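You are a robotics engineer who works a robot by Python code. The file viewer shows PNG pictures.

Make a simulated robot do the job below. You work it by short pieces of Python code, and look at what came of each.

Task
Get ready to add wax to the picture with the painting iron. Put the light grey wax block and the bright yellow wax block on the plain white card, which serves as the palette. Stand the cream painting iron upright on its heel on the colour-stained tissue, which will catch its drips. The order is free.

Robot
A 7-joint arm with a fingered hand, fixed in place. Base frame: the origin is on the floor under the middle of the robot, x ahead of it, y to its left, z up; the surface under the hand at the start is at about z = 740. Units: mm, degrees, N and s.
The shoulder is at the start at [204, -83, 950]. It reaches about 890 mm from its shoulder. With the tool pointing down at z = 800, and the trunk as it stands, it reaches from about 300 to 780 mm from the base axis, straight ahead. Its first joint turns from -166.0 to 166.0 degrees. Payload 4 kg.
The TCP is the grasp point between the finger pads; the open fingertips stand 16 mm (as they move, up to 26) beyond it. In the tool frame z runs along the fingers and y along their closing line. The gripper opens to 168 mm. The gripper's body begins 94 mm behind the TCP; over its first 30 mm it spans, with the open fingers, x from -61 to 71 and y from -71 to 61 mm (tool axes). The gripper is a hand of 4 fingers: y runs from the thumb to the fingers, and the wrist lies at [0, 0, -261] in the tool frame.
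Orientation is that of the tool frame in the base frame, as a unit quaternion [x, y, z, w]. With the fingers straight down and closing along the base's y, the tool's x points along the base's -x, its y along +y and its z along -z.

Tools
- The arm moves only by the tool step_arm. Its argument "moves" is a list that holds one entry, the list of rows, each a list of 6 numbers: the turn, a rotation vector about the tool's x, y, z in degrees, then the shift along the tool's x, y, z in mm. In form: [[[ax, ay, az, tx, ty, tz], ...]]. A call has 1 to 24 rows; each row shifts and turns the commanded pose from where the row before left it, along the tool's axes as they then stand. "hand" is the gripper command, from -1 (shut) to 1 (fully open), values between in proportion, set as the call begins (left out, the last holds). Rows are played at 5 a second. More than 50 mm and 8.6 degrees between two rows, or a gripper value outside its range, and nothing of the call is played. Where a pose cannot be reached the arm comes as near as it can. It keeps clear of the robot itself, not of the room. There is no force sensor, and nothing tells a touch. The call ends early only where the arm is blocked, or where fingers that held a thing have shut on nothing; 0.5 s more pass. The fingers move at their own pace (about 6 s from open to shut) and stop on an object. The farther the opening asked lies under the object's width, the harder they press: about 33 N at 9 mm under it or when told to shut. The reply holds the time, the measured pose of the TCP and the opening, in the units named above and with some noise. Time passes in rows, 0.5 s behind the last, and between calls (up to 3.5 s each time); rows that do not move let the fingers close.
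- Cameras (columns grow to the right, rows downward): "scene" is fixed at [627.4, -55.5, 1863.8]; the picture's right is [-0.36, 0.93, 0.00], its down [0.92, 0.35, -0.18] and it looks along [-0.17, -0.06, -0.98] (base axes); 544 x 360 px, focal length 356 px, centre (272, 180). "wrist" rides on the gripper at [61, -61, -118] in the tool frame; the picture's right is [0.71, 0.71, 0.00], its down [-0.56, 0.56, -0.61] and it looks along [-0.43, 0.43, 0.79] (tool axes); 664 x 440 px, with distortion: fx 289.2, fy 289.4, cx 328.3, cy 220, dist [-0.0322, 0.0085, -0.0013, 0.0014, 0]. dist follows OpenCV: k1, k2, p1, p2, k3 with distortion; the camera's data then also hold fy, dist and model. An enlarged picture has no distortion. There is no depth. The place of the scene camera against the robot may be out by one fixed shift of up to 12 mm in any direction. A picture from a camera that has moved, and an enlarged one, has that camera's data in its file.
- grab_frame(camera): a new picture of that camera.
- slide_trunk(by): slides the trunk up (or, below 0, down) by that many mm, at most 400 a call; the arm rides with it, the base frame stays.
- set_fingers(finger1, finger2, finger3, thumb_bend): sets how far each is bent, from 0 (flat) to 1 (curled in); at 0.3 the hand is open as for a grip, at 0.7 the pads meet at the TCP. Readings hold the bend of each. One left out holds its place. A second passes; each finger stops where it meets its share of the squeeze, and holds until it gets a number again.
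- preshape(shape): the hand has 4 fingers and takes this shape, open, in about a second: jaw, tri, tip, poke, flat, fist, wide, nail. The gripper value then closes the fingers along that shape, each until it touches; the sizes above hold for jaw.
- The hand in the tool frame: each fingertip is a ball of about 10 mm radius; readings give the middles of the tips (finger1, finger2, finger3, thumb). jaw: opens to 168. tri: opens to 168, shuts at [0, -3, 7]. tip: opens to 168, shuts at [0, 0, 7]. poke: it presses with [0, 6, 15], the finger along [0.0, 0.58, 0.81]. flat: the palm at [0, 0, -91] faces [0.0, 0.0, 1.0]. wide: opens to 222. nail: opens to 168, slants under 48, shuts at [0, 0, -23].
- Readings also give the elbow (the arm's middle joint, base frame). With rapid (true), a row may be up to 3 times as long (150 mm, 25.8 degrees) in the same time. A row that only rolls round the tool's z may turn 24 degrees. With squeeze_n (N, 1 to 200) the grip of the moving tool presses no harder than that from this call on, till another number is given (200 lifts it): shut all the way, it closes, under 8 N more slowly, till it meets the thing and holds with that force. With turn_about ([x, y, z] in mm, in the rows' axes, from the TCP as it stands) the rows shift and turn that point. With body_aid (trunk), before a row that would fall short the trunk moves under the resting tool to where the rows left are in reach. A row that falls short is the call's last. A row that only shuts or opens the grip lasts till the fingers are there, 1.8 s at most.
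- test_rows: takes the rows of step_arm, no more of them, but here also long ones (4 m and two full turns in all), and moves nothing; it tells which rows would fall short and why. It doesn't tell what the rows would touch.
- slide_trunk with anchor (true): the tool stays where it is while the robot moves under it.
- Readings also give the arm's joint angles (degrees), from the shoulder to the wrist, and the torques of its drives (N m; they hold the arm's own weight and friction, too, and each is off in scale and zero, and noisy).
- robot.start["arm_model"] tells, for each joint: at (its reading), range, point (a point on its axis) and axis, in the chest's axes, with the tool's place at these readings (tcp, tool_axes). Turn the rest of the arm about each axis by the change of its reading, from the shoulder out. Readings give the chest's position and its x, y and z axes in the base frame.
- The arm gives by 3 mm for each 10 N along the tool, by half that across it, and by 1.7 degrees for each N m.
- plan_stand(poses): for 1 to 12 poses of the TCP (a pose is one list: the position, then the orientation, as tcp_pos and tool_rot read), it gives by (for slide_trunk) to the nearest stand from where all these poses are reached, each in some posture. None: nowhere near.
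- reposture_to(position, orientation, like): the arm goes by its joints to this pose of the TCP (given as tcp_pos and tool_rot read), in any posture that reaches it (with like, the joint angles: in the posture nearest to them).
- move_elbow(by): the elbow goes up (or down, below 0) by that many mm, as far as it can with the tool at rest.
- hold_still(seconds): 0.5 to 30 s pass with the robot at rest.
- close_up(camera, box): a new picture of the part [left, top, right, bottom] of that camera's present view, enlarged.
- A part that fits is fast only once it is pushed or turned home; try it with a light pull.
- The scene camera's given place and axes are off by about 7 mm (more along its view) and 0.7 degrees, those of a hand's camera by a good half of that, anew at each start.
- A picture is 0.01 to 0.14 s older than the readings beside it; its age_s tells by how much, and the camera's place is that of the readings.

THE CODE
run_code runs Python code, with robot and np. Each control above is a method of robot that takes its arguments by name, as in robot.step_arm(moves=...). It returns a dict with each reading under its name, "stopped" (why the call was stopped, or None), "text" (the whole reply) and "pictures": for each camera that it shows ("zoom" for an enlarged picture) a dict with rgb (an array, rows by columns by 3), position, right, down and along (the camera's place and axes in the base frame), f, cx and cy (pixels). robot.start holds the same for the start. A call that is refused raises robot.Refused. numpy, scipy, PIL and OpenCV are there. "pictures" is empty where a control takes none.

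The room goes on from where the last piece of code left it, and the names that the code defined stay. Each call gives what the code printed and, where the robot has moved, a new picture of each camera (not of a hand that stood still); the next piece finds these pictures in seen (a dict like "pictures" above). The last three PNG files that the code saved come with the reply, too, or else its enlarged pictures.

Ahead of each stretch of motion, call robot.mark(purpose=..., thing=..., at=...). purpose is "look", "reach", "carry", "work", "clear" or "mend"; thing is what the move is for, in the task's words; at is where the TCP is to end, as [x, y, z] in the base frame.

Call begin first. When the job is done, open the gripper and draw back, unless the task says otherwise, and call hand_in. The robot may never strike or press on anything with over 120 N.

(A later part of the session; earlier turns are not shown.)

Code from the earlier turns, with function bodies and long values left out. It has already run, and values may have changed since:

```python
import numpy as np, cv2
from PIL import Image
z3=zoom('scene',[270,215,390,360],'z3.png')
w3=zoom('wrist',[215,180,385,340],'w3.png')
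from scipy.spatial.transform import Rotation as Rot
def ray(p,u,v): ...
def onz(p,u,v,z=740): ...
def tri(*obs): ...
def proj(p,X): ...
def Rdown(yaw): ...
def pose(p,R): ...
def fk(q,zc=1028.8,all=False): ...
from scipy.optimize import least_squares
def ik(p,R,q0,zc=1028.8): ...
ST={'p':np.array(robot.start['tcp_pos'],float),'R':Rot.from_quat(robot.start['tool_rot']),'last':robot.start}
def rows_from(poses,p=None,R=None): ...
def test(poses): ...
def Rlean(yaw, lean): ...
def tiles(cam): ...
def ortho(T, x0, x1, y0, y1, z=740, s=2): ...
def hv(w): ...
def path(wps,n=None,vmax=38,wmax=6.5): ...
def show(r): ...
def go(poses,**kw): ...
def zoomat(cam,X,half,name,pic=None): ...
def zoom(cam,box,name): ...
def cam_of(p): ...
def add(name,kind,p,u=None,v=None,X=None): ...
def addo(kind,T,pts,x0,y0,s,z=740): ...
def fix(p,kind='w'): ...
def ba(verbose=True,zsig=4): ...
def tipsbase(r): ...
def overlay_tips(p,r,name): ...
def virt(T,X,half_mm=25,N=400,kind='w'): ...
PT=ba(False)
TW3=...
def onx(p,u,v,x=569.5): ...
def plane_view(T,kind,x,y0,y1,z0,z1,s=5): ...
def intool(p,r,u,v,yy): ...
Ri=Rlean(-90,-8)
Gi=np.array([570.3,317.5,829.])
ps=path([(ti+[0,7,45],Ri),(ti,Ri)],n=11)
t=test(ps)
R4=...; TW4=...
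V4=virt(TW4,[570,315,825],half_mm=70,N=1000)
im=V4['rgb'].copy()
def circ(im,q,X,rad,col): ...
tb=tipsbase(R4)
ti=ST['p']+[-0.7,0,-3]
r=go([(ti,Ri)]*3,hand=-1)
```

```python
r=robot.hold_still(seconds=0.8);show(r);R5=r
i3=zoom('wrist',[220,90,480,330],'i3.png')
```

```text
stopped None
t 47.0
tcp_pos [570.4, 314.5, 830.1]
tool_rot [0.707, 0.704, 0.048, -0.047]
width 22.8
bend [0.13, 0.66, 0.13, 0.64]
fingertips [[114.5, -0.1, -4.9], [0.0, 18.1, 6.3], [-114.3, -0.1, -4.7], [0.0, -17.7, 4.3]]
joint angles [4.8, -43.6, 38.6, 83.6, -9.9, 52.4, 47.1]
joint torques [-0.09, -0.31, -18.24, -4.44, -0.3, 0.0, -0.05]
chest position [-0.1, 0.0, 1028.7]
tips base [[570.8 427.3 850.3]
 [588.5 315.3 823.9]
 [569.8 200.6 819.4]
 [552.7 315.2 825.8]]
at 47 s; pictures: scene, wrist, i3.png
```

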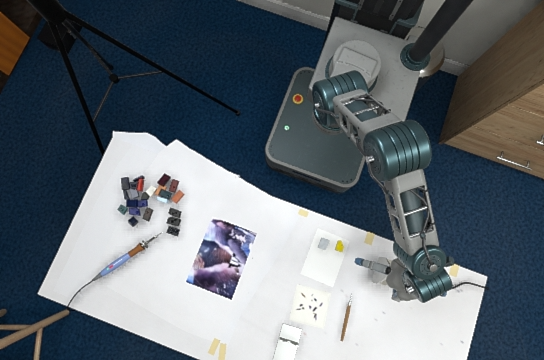

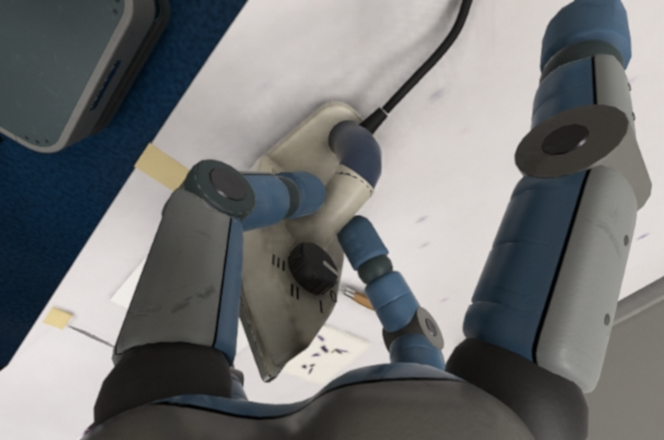

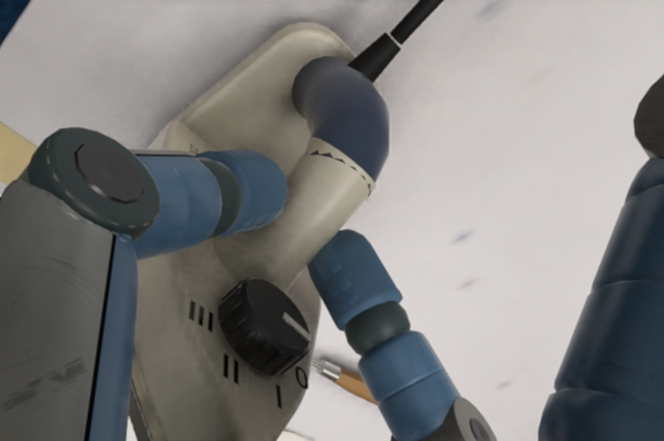

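```python
r=robot.set_fingers(finger1=0.555,finger3=0.05);show(r)
i4=zoom('wrist',[220,90,480,330],'i4.png')
```

```text
stopped None
t 48.0
tcp_pos [570.4, 314.5, 830.2]
tool_rot [0.707, 0.704, 0.048, -0.047]
width 55.6
bend [0.42, 0.66, 0.05, 0.64]
fingertips [[68.1, 0.0, 12.4], [0.0, 18.1, 6.3], [-123.8, 0.1, -13.3], [0.0, -17.7, 4.3]]
joint angles [4.8, -43.6, 38.6, 83.6, -9.9, 52.4, 47.1]
joint torques [-0.48, -0.18, -17.93, -4.48, -0.41, 0.09, -0.04]
chest position [-0.1, 0.0, 1028.8]
tips base [[570.7 383.6 827. ]
 [588.5 315.3 824. ]
 [570.  190.  826.8]
 [552.7 315.2 825.9]]
at 48 s; pictures: scene, wrist, i4.png
```

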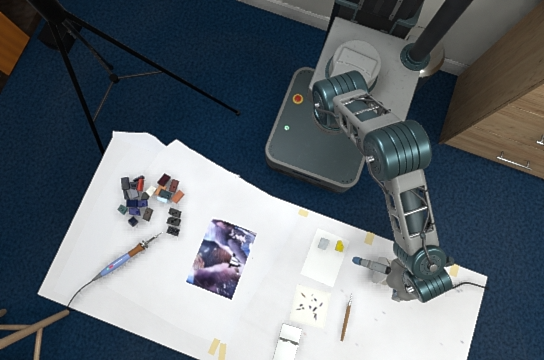

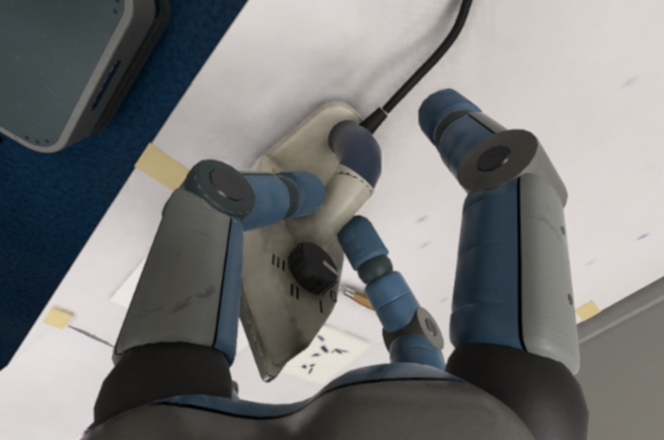

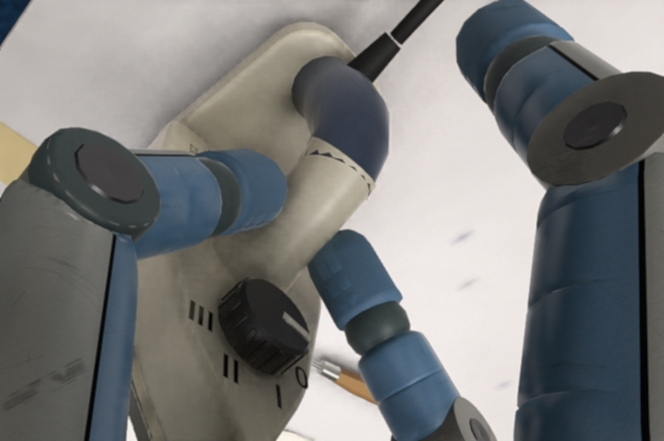

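```python
r=robot.hold_still(seconds=1.0);show(r)
i4=zoom('wrist',[220,90,480,330],'i4.png')
```

```text
stopped None
t 49.0
tcp_pos [570.3, 314.5, 830.2]
tool_rot [0.707, 0.704, 0.048, -0.047]
width 52.1
bend [0.43, 0.66, 0.05, 0.64]
fingertips [[64.2, 0.0, 12.9], [0.0, 18.1, 6.3], [-123.8, 0.1, -13.3], [0.0, -17.7, 4.3]]
joint angles [4.8, -43.6, 38.6, 83.6, -9.9, 52.4, 47.1]
joint torques [-0.31, 0.05, -18.03, -4.63, -0.42, 0.06, 0.0]
chest position [-0.1, 0.0, 1028.8]
tips base [[570.6 379.8 826. ]
 [588.4 315.3 824. ]
 [569.9 190.  826.8]
 [552.6 315.2 825.9]]
at 49 s; pictures: scene, wrist, i4.png
```

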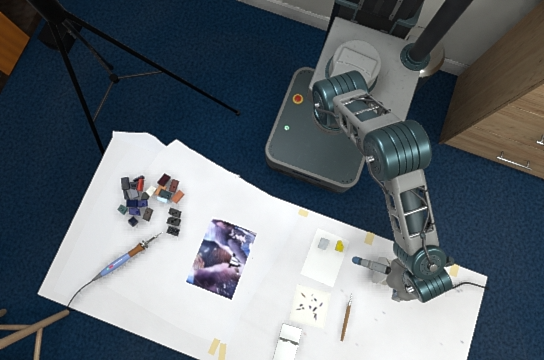

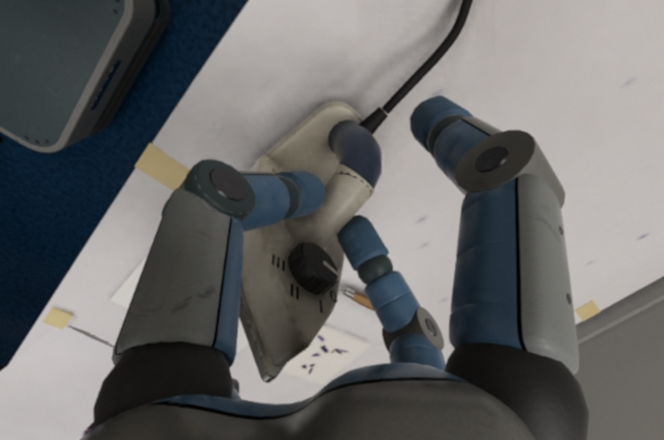

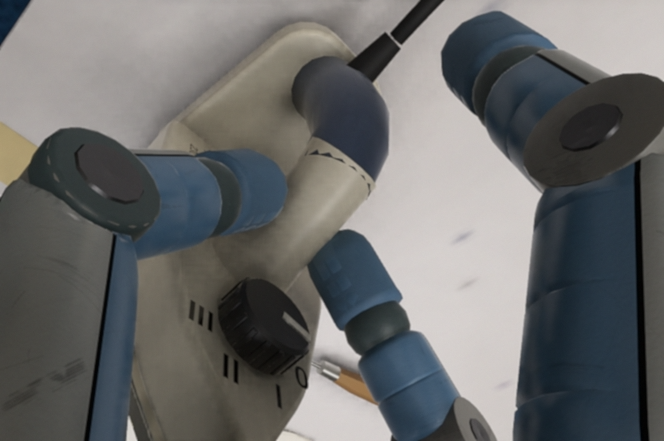

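```python
r=robot.set_fingers(finger1=0.56);show(r)
i4=zoom('wrist',[220,90,480,330],'i4.png')
```

```text
stopped None
t 49.9
tcp_pos [570.3, 314.5, 830.2]
tool_rot [0.707, 0.704, 0.048, -0.047]
width 36.0
bend [0.51, 0.66, 0.05, 0.64]
fingertips [[47.0, 0.1, 10.2], [0.0, 18.1, 6.3], [-123.8, 0.1, -13.3], [0.0, -17.7, 4.3]]
joint angles [4.8, -43.6, 38.6, 83.6, -9.9, 52.4, 47.1]
joint torques [-0.34, -0.19, -17.87, -4.59, -0.42, 0.09, 0.01]
chest position [-0.1, 0.0, 1028.8]
tips base [[570.6 362.4 826.4]
 [588.4 315.3 824. ]
 [569.9 190.  826.8]
 [552.6 315.2 825.9]]
at 50 s; pictures: scene, wrist, i4.png
```

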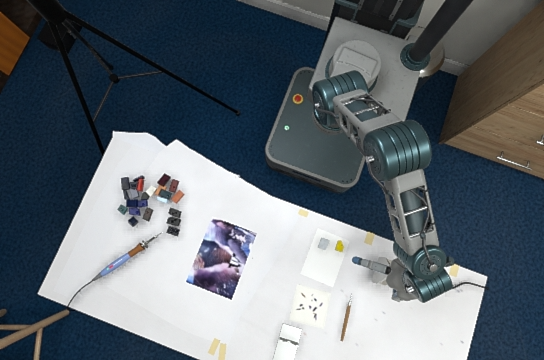

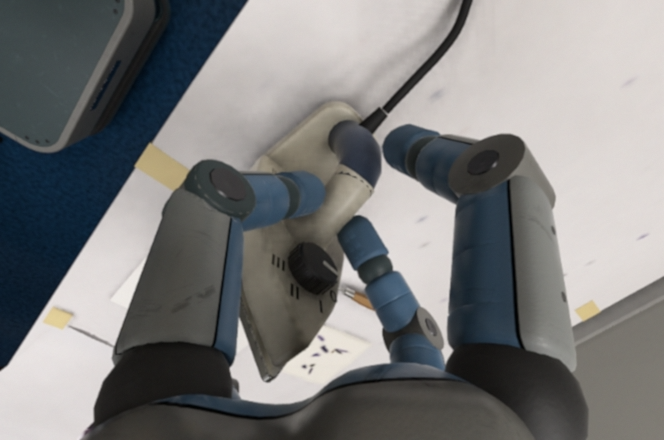

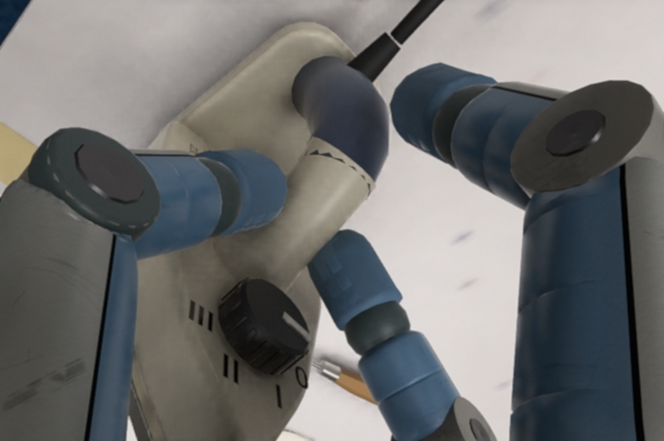

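```python
r=robot.set_fingers(finger1=0.58);show(r);R6=r
i5=zoom('wrist',[220,90,480,330],'i5.png')
tc={}
for k,(a,b) in {'a':((z3,190,172),(w3,346,47)),'b':((z3,275,194),(w3,467,126)),'c':((z3,258,281),(w3,381,207)),'d':((z3,171,261),(w3,264,144)),'sty_end':((z3,301,313),(w3,421,255)),'sty_tip':((z3,325,194),(w3,543,153)),'rest1':((z3,155,270),(w3,236,144)),'rest2':((z3,202,283),(w3,301,182))}.items():
    X,e=tri((fix(a[0],'s'),)+a[1:],(fix(b[0]),)+b[1:]);tc[k]=X;print(k,X,e,onz(fix(b[0]),*b[1:],744))
TC=np.mean([tc[k] for k in 'abcd'],0);print(TC,[PT[k] for k in ['S1','S2','S3','S4']])
Image.fromarray(ortho([fix(t) for t in TW3],660,860,30,270,z=743.5,s=3)).save('tis.png')
```

```text
stopped None
t 50.8
tcp_pos [570.3, 314.5, 830.2]
tool_rot [0.707, 0.704, 0.048, -0.047]
width 26.4
bend [0.57, 0.66, 0.05, 0.64]
fingertips [[36.8, 0.9, 6.2], [0.0, 18.1, 6.3], [-123.8, 0.1, -13.3], [0.0, -17.7, 4.3]]
joint angles [4.8, -43.6, 38.6, 83.6, -9.9, 52.4, 47.1]
joint torques [-0.14, 0.02, -17.88, -4.56, -0.41, 0.09, -0.01]
chest position [-0.1, 0.0, 1028.8]
tips base [[571.4 351.8 829. ]
 [588.4 315.3 824. ]
 [569.9 190.  826.8]
 [552.6 315.2 825.9]]
a [694.6  67.1 742.4] [0.3 0.3] [693.9  66.2 744. ]
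b [683.  171.  746.1] [0.5 0.5] [684.4 172.  744. ]
c [784.  183.3 745.2] [1.2 1.2] [785.5 183.1 744. ]
d [798.5  80.1 742.4] [0.4 0.4] [797.4  79.1 744. ]
sty_end [799.6 241.8 747.6] [1. 1.] [803.  243.9 744. ]
sty_tip [661.6 227.5 747.5] [0.1 0.1] [663.2 230.3 744. ]
rest1 [814.9  66.4 739.7] [0. 0.] [811.4  64.7 744. ]
rest2 [808.9 123.1 742.6] [0.3 0.3] [807.9 122.1 744. ]
[740.  125.4 744. ] [array([715.6,  93.4, 745.1]), array([716.1, 132. , 745.3]), array([751.9, 106.6, 745.4]), array([741.7, 124.3, 744.9])]
at 51 s; pictures: scene, wrist, i5.png, tis.png
```

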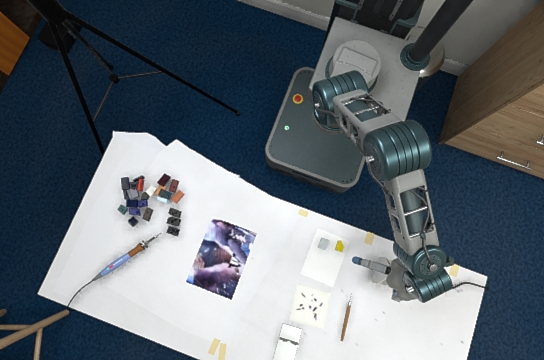

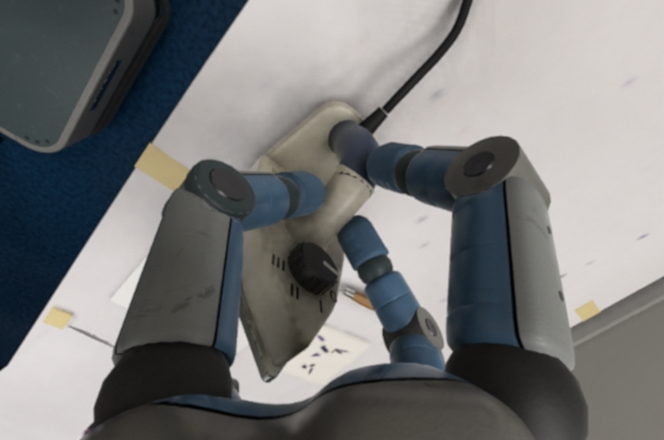

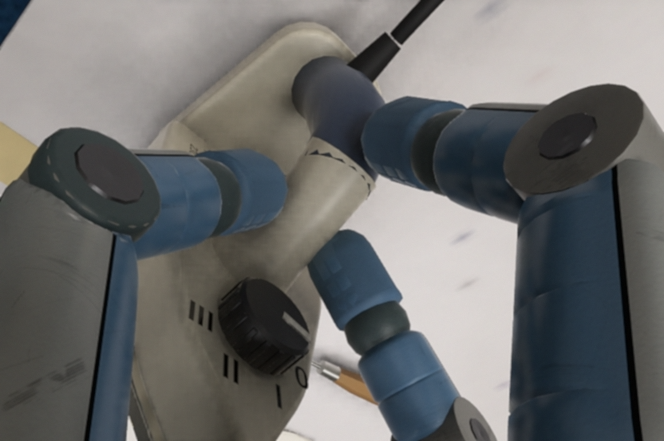

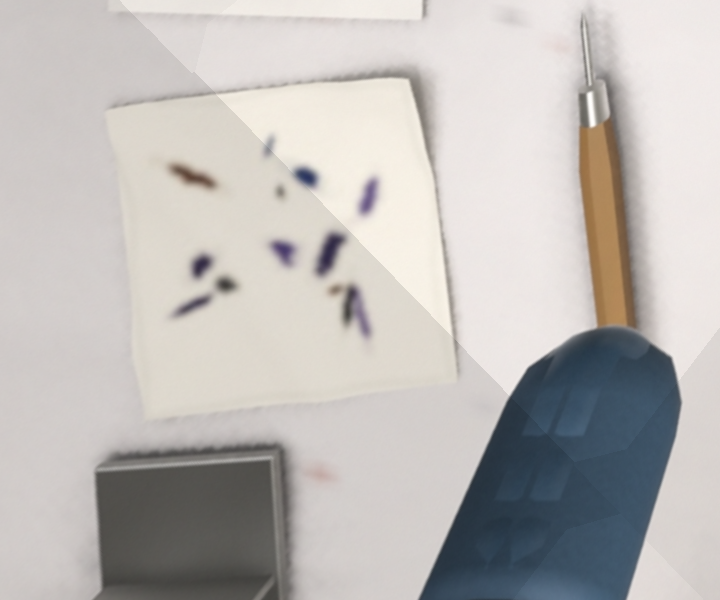

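```python
p=ST['p'].copy()
robot.mark(purpose='carry',thing='cream painting iron',at=[741,128,835])
r=go([(p+d,Ri) for d in ([0,0,3],[0,0,9],[0,0,17],[1,-1,26],[3,-3,33])])
i6=zoom('wrist',[220,90,480,330],'i6.png')
s3=zoom('scene',[330,215,544,357],'s3.png')
```

```text
cmd [572.6 313.5 865.9] rot err [-0.1 -0.3  0.2]
stopped None
t 52.2
tcp_pos [573.7, 311.0, 865.9]
tool_rot [0.707, 0.704, 0.048, -0.047]
width 26.5
bend [0.57, 0.66, 0.05, 0.64]
fingertips [[36.8, 0.9, 6.2], [0.0, 18.1, 6.3], [-123.8, 0.1, -13.3], [0.0, -17.7, 4.3]]
joint angles [4.2, -41.9, 35.5, 81.8, -11.6, 57.4, 48.0]
joint torques [-0.49, 0.14, -19.6, -5.91, -0.33, -0.08, 0.0]
chest position [-0.1, 0.0, 1028.8]
tips base [[574.8 348.3 864.7]
 [591.8 311.8 859.7]
 [573.3 186.5 862.5]
 [556.  311.7 861.6]]
at 52 s; pictures: scene, wrist, i6.png, s3.png
```

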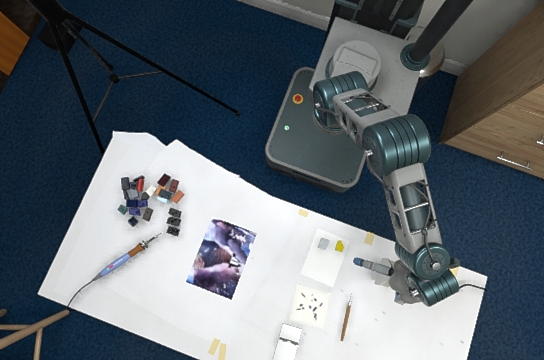

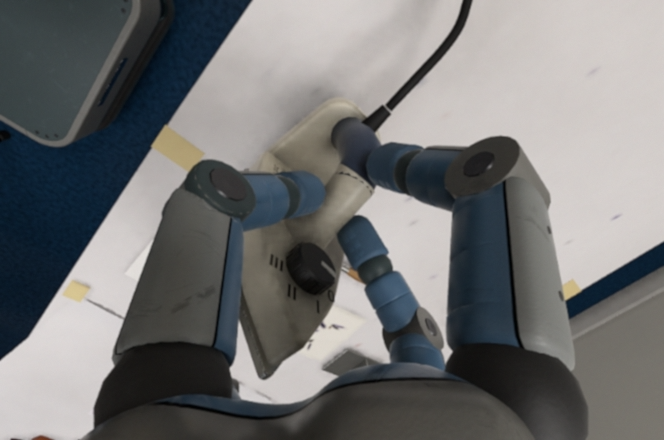

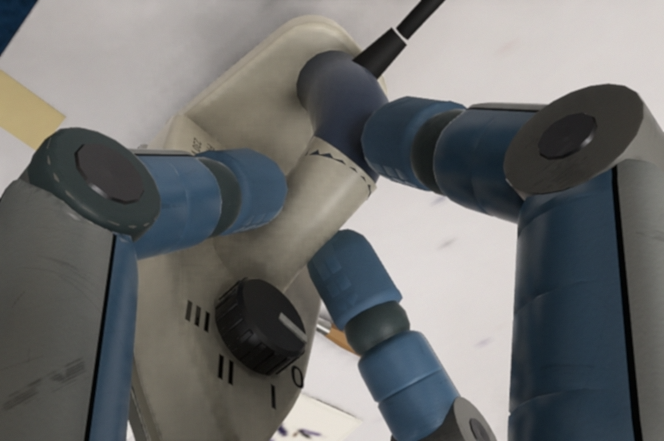

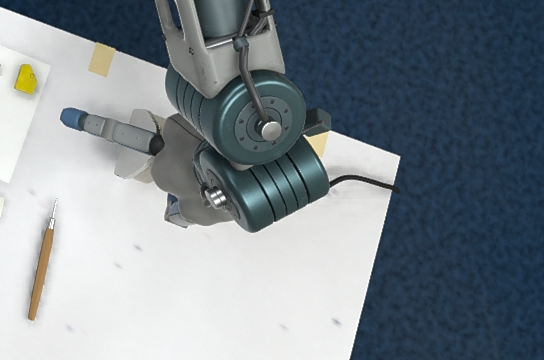

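```python
Rf=Rlean(-90+6.5,-6)
pinF=np.array([741,127.5,824.8+2.5]);tf=pinF-Rf.apply([0,0,5.3])
p=ST['p'].copy();end=tf+[0,0,33]
mid=p+(end-p)*0.42+[0,0,6]
Rm_=Rlean(-87,-6.5)
ps=path([(mid,Rm_)],n=8)
t=test(ps+[(end,Rf),(tf,Rf),(tf+[0,0,100],Rf)]);print(t)
r=go(ps)
i7=zoom('wrist',[220,90,480,330],'i7.png')
s4=zoom('scene',[330,215,544,357],'s4.png')
```

```text
would fall short: row 11 (row 11: the arm can't take that pose from this posture; short by 68.0 mm and 0.0 degrees; the last pose is in reach with the trunk moved by 50.0 mm; with body_aid the robot looks for a place from which the rows are in reach)
fingertips at the last pose, as now bent (base frame): [[736.0, 162.0, 929.0], [758.0, 127.0, 926.0], [755.0, 1.0, 932.0], [723.0, 123.0, 927.0]]
cmd [643.4 235.2 871.8] rot err [-0.2  0.1  0.5]
stopped None
t 54.2
tcp_pos [643.9, 233.8, 870.1]
tool_rot [0.69, 0.721, 0.041, -0.041]
width 26.4
bend [0.57, 0.66, 0.05, 0.64]
fingertips [[36.8, 0.9, 6.2], [0.0, 18.1, 6.3], [-123.8, 0.1, -13.3], [0.0, -17.7, 4.3]]
joint angles [6.8, -32.6, 40.6, 71.8, -13.9, 64.1, 36.0]
joint torques [0.28, 0.22, -21.23, -5.69, 0.09, -0.07, -0.07]
chest position [-0.0, 0.2, 1028.7]
tips base [[643.2 271.1 868.2]
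 [662.  235.3 863.9]
 [649.5 109.4 869. ]
 [626.2 233.5 865.8]]
at 54 s; pictures: scene, wrist, i7.png, s4.png
```

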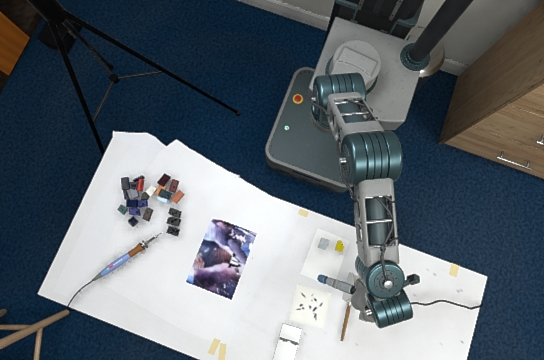

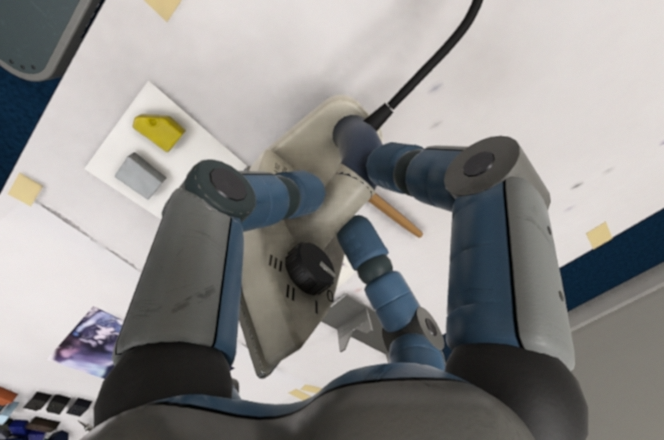

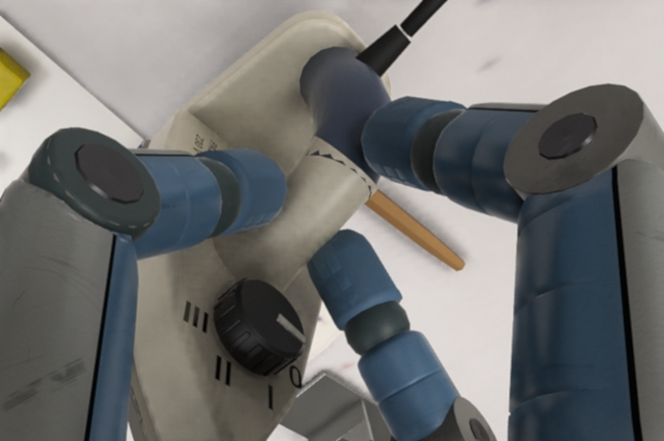

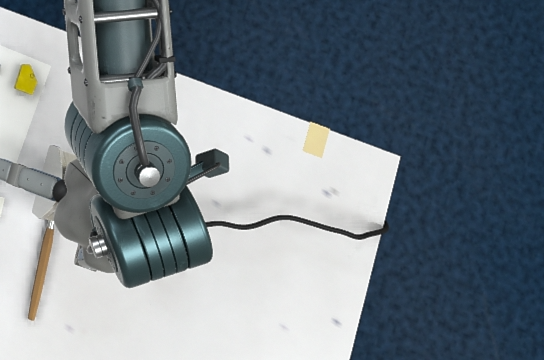

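```python
def Tof(r): return np.array(r['tcp_pos'],float),Rot.from_quat(r['tool_rot'])
I5=fix(i5)
def ony(p,u,v,y):
    o,d=ray(p,u,v);return o+d*(y-o[1])/d[1]
FE=[((396,39),ony(I5,396,39,371.5)),((297,324),ony(I5,297,324,304.5)),((202,315),ony(I5,202,315,295)),((232,368),ony(I5,232,368,295)),((279,392),ony(I5,279,392,295)),((335,157),onz(I5,335,157,828))]
def iron_pose(pic,r):
    g0=cv2.cvtColor(i5['rgb'],cv2.COLOR_RGB2GRAY);g1_=cv2.cvtColor(pic['rgb'],cv2.COLOR_RGB2GRAY);uv=[]
    for (u,v),X in FE:
        h=14;tp=g0[v-h:v+h+1,u-h:u+h+1];l=max(0,u-45);t=max(0,v-45)
        m=cv2.matchTemplate(g1_[t:v+45,l:u+45],tp,cv2.TM_CCOEFF_NORMED);_,s,_,loc=cv2.minMaxLoc(m);uv.append((l+loc[0]+h,t+loc[1]+h,s))
    uv=np.array(uv);X=np.array([f[1] for f in FE]);c=np.array([570.5,315.3,825])
    f=lambda x:np.r_[(proj(I5,Rot.from_rotvec(x[:3],degrees=True).apply(X-c)+c+x[3:])-uv[:,:2]).ravel(),x[3:]*1.0]
    s=least_squares(f,np.zeros(6));print('in-hand change',s.x,'res',np.abs(s.fun).max(),'scores',uv[:,2])
    p0,R0=Tof(R6);p1,R1_=Tof(r);D=Rot.from_rotvec(s.x[:3],degrees=True)
    M=lambda P:p1+(R1_*R0.inv()).apply(D.apply(np.array(P)-c)+c+s.x[3:]-p0)
    return M,R1_*R0.inv()*D
M,Q=iron_pose(i7,ST['last']);print('iron rot',Q.as_rotvec(degrees=True),'foot',M([570.5,313,742.5]))
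Rwant=Rot.from_euler('z',6.5,degrees=True)
def aim(M,Q,foot):
    dR=Rwant*Q.inv();pm,Rm=Tof(ST['last']);f=M([570.5,313,742.5])
    return np.array(foot)+dR.apply(pm-f)+(ST['p']-pm)*0.6,dR*ST['R']
end,Rf=aim(M,Q,[741,125.5,745+22]);print(end,(Rf*Rlean(-90,0).inv()).as_rotvec(degrees=True))
ps=path([(end+[-22,24,14],Rf),(end,Rf)],n=10)
t=test(ps+[(end-[0,0,22],Rf)]);print(t)
if t.startswith('every'):
    r=go(ps)
    i8=zoom('wrist',[220,90,480,330],'i8.png')
    M,Q=iron_pose(i8,r);print('iron rot',Q.as_rotvec(degrees=True),'foot',M([570.5,313,742.5]))
    s5=zoom('scene',[270,215,484,357],'s5.png')
```

```text
in-hand change [ 3.7 -0.3  0.6  0.   0.4  0.1] res 2.0200808849484133 scores [1.  0.9 1.  0.9 0.9 1. ]
iron rot [ 2.7 -0.3  3.3] foot [644.5 236.4 782.5]
[740.3 127.8 855.7] [3.8 0.5 6.1]
every row is in reach
fingertips at the last pose, as now bent (base frame): [[736.0, 163.0, 828.0], [758.0, 128.0, 827.0], [753.0, 2.0, 837.0], [722.0, 124.0, 828.0]]
cmd [740.3 127.8 855.7] rot err [-0.1 -0.   0.4]
stopped None
t 56.8
tcp_pos [739.8, 125.9, 854.0]
tool_rot [0.67, 0.741, 0.021, -0.026]
width 26.4
bend [0.57, 0.66, 0.05, 0.64]
fingertips [[36.8, 0.9, 6.2], [0.0, 18.1, 6.3], [-123.8, 0.1, -13.3], [0.0, -17.7, 4.3]]
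joint angles [1.5, -11.1, 59.2, 41.8, -19.2, 78.3, 22.7]
joint torques [0.62, -0.1, -24.06, -5.71, 0.1, -0.03, -0.08]
chest position [-0.0, -0.1, 1028.8]
tips base [[736.9 162.9 850.3]
 [757.7 128.1 847.6]
 [752.4   2.1 859. ]
 [722.1 124.4 849.8]]
in-hand change [ 4.3  0.3  0.2  0.   0.3 -0.3] res 2.2959129968129446 scores [1.  0.9 0.9 0.9 0.9 1. ]
iron rot [0.4 0.6 6.2] foot [739.2 124.8 766. ]
at 57 s; pictures: scene, wrist, i8.png, s5.png
```

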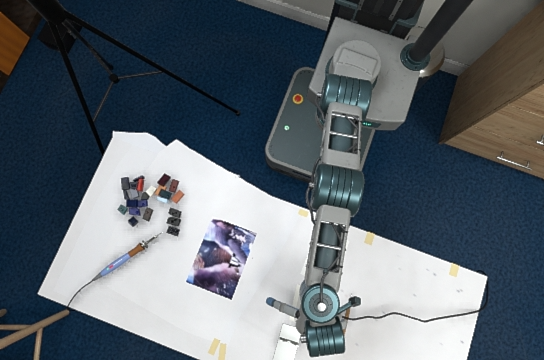

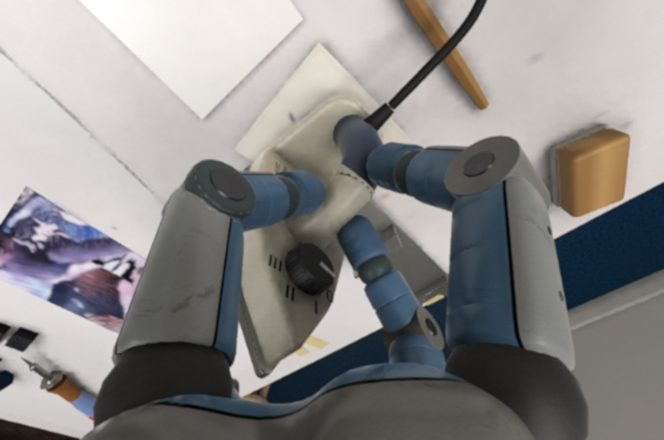

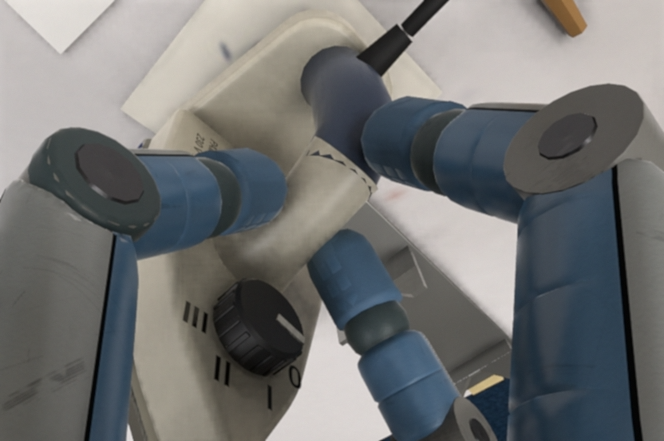

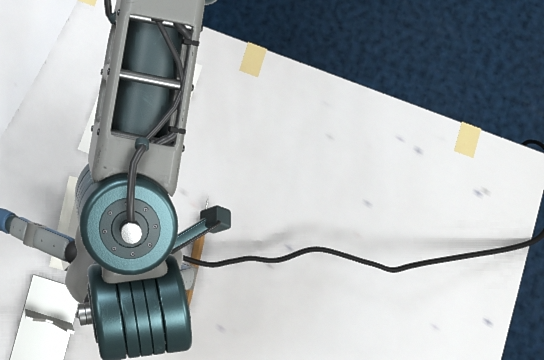

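```python
Wn=fix(seen['wrist'])
a=onz(Wn,234,148,744.5);b=onz(Wn,319,42,744.5);print(a,b,np.linalg.norm(a-b))
e=(b-a)/np.linalg.norm(b-a);c=(a+b)/2+np.array([e[1],-e[0],0])*51.5;print('tissue centre',c,np.degrees(np.arctan2(-e[0],e[1])))
foot=M([570.5,313,742.5]);d=c+e*1.0-foot;d[2]=743.6-foot[2];print(d)
assert np.linalg.norm(d[:2])<6
tf=ST['p']+d
robot.mark(purpose='carry',thing='cream painting iron',at=[float(x) for x in tf])
p=ST['p'].copy()
r=go([(p+d*[a_,a_,b_],Rf) for a_,b_ in [(.3,.12),(.7,.35),(1,.6),(1,.78),(1,.9),(1,.96),(1,1)]])
i9=zoom('wrist',[220,90,480,330],'i9.png')
M,Q=iron_pose(i9,r);print('iron rot',Q.as_rotvec(degrees=True),'foot',M([570.5,313,742.5]))
i10=zoom('wrist',[220,60,420,200],'i10.png')
```

```text
[694.6  66.2 744.5] [683.2 169.1 744.5] 103.55664200406142
tissue centre [740.1 123.3 744.5] 6.3239577075563895
[  0.7  -0.5 -22.4]
cmd [741.  127.2 833.3] rot err [-0.3 -0.   0.4]
stopped None
t 58.7
tcp_pos [740.2, 124.9, 832.7]
tool_rot [0.67, 0.741, 0.022, -0.025]
width 26.5
bend [0.57, 0.66, 0.05, 0.64]
fingertips [[36.8, 0.9, 6.2], [0.0, 18.1, 6.3], [-123.8, 0.1, -13.3], [0.0, -17.7, 4.3]]
joint angles [3.4, -14.1, 60.4, 43.9, -14.9, 75.0, 19.4]
joint torques [0.46, 0.4, -23.67, -5.47, 0.14, -0.02, -0.05]
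chest position [-0.1, -0.1, 1028.8]
tips base [[737.4 161.9 829. ]
 [758.2 127.1 826.4]
 [752.8   1.1 837.7]
 [722.6 123.4 828.4]]
in-hand change [ 4.  -0.3  0.4 -0.   0.4  0.1] res 1.1870286700423094 scores [1.  0.9 0.9 0.9 0.9 1. ]
iron rot [ 0.1 -0.1  6.5] foot [740.7 123.6 745. ]
at 59 s; pictures: scene, wrist, i9.png, i10.png
```

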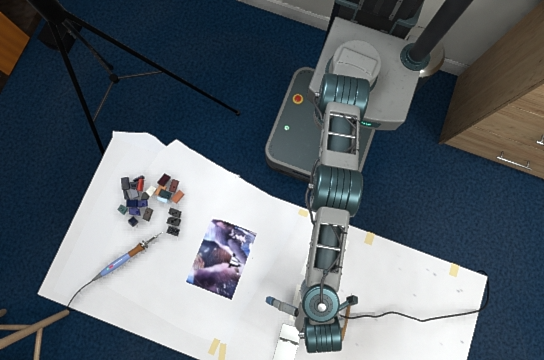

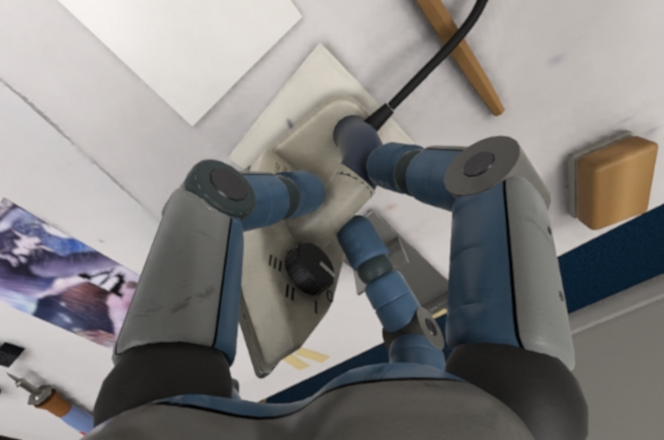

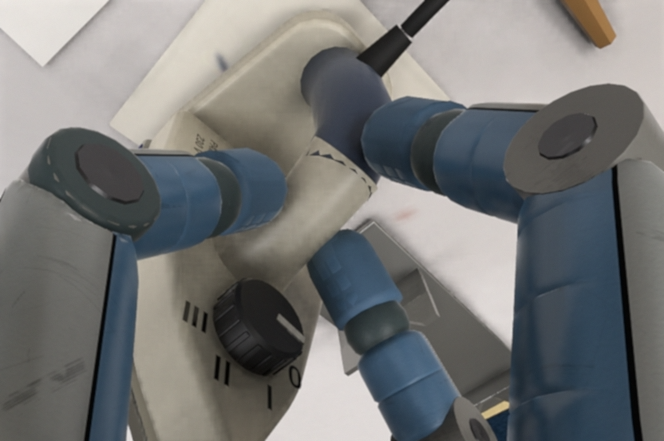

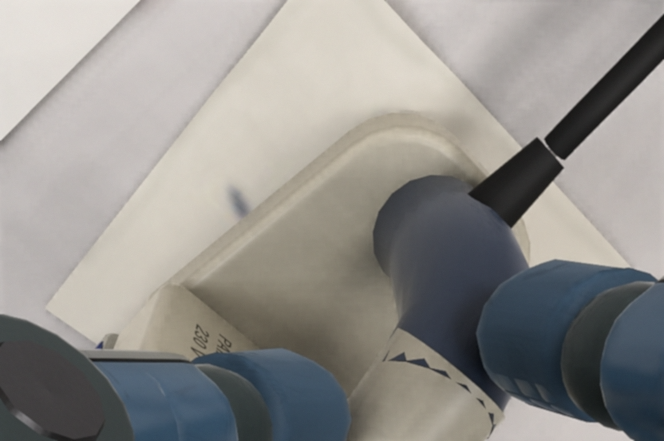

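```python
robot.mark(purpose='clear',thing='cream painting iron',at=[560,-20,1020])
p=ST['p']+[0,0,-0.8]
r=go([(p,Rf)]*6,hand=hv(85))
i11=zoom('wrist',[220,90,480,330],'i11.png')
M,Q=iron_pose(i11,r);print('iron rot',Q.as_rotvec(degrees=True),'foot',M([570.5,313,742.5]))
psr=path([(p+[-2,0,45],Rf),(p+[-14,0,95],Rf),(p+[-65,-15,145],Rf),([560,-20,1020],Rlean(-83,0))],n=16)
print(test(psr))
```

```text
cmd [741.  127.2 832.5] rot err [-0.2 -0.1  0.5]
stopped None
t 60.8
tcp_pos [741.1, 123.7, 831.0]
tool_rot [0.671, 0.741, 0.021, -0.025]
width 85.0
bend [0.04, 0.5, 0.05, 0.5]
fingertips [[124.4, -0.1, -12.6], [-0.1, 51.1, 7.3], [-123.8, 0.1, -13.3], [0.1, -50.7, 5.8]]
joint angles [3.5, -14.3, 60.6, 43.8, -14.2, 74.9, 18.9]
joint torques [-0.1, -0.04, -21.42, -5.0, -0.11, 0.02, -0.04]
chest position [-0.2, -0.1, 1028.8]
tips base [[728.8 246.4 851.7]
 [791.9 129.1 823.6]
 [753.5  -0.1 836.2]
 [690.6 119.2 825.3]]
in-hand change [ 4.1 -0.3  0.9 -0.5  0.8  0.8] res 1.9959211943347555 scores [1.  1.  0.9 1.  0.9 1. ]
iron rot [ 0.1 -0.   6.8] foot [740.9 122.8 744. ]
would fall short: row 4, 5 (row 4: the arm can't take that pose from this posture; short by 16.0 mm and 0.0 degrees; another posture of the arm reaches the last pose; with body_aid the robot looks for a place from which the rows are in reach)
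fingertips at the last pose, as now bent (base frame): [[544.0, 101.0, 1032.0], [611.0, -16.0, 1012.0], [574.0, -146.0, 1032.0], [509.0, -29.0, 1013.0]]
at 61 s; pictures: scene, wrist, i11.png
```

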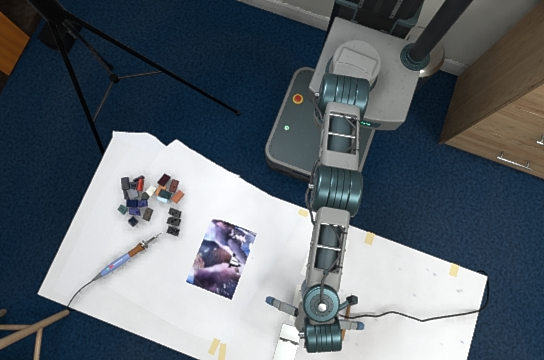

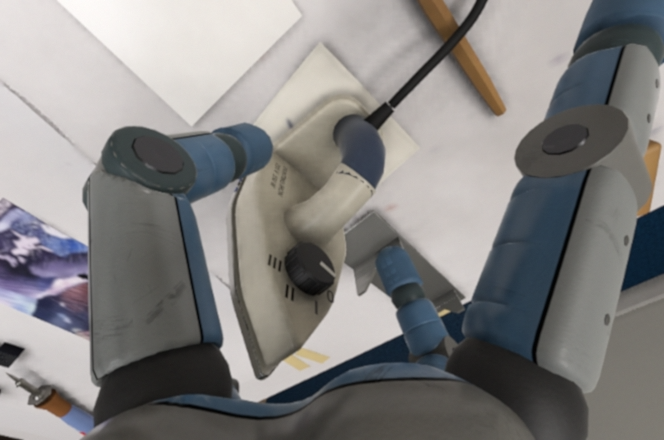

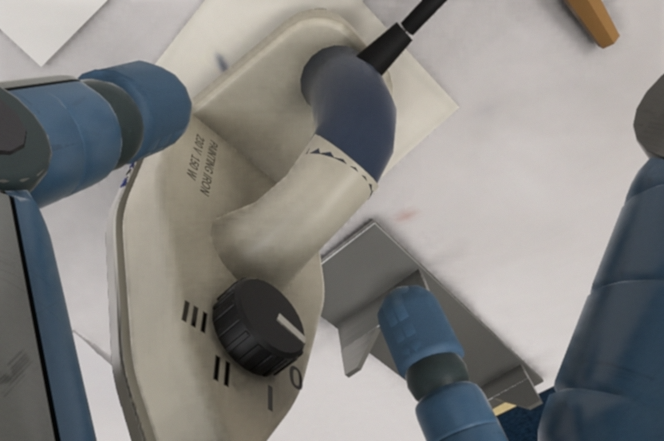

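```python
p=ST['p'].copy()
psr=path([(p+[-4,0,40],Rf),(p+[-23,0,82],Rf),(p+[-62,-6,120],Rf),([540,-20,1010],Rlean(-83,0))],n=15)
t=test(psr);print(t)
if t.startswith('every'):
    robot.mark(purpose='clear',thing='cream painting iron',at=[540,-20,1010])
    r=go(psr,hand=1)
    e1=zoom('scene',[255,222,445,348],'e1.png')
    e2=zoom('scene',[90,130,210,250],'e2.png')
    e3=zoom('scene',[280,275,385,345],'e3.png')
```

```text
every row is in reach
fingertips at the last pose, as now bent (base frame): [[525.0, 101.0, 1022.0], [591.0, -16.0, 1002.0], [554.0, -145.0, 1022.0], [489.0, -28.0, 1003.0]]
cmd [ 540.  -20. 1010.] rot err [0.2 0.2 0.2]
stopped None
t 64.3
tcp_pos [540.8, -21.4, 1009.1]
tool_rot [0.664, 0.748, 0.0, -0.002]
width 167.3
bend [0.04, 0.3, 0.05, 0.3]
fingertips [[124.4, -0.1, -12.6], [0.1, 94.1, 7.2], [-123.8, 0.1, -13.3], [0.6, -94.1, 6.8]]
joint angles [10.8, -12.2, -1.4, 103.1, -0.8, 78.4, -4.7]
joint torques [-0.13, -0.25, -9.07, -5.05, 0.09, 0.11, -0.08]
chest position [-0.2, -0.1, 1029.0]
tips base [[ 526.   102.1 1022.1]
 [ 634.2  -10.1 1001.7]
 [ 555.6 -144.3 1022. ]
 [ 447.3  -31.9 1002.6]]
at 64 s; pictures: scene, wrist, e1.png, e2.png, e3.png
```

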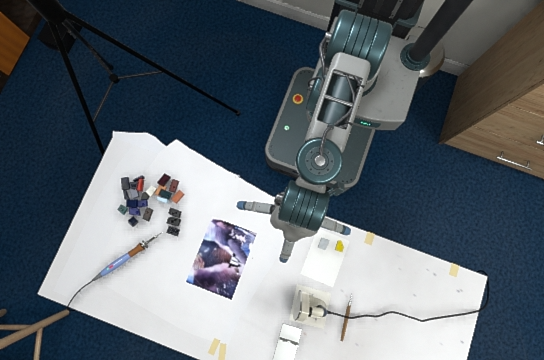

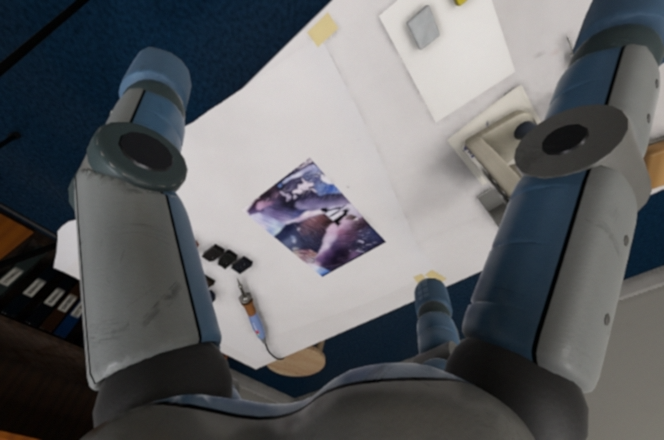

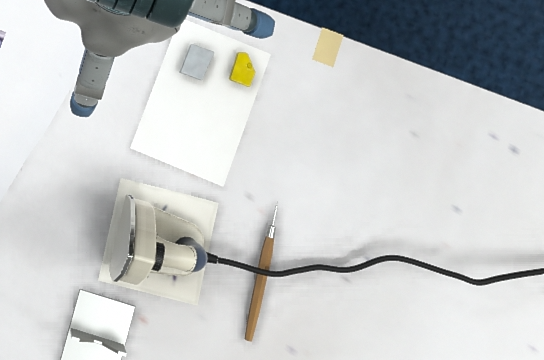

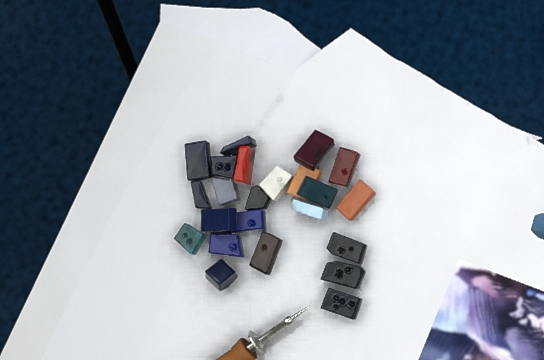

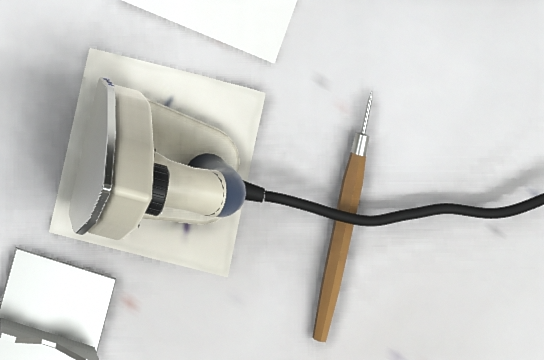

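Request:
hand_in()

```text
Handed in.
```

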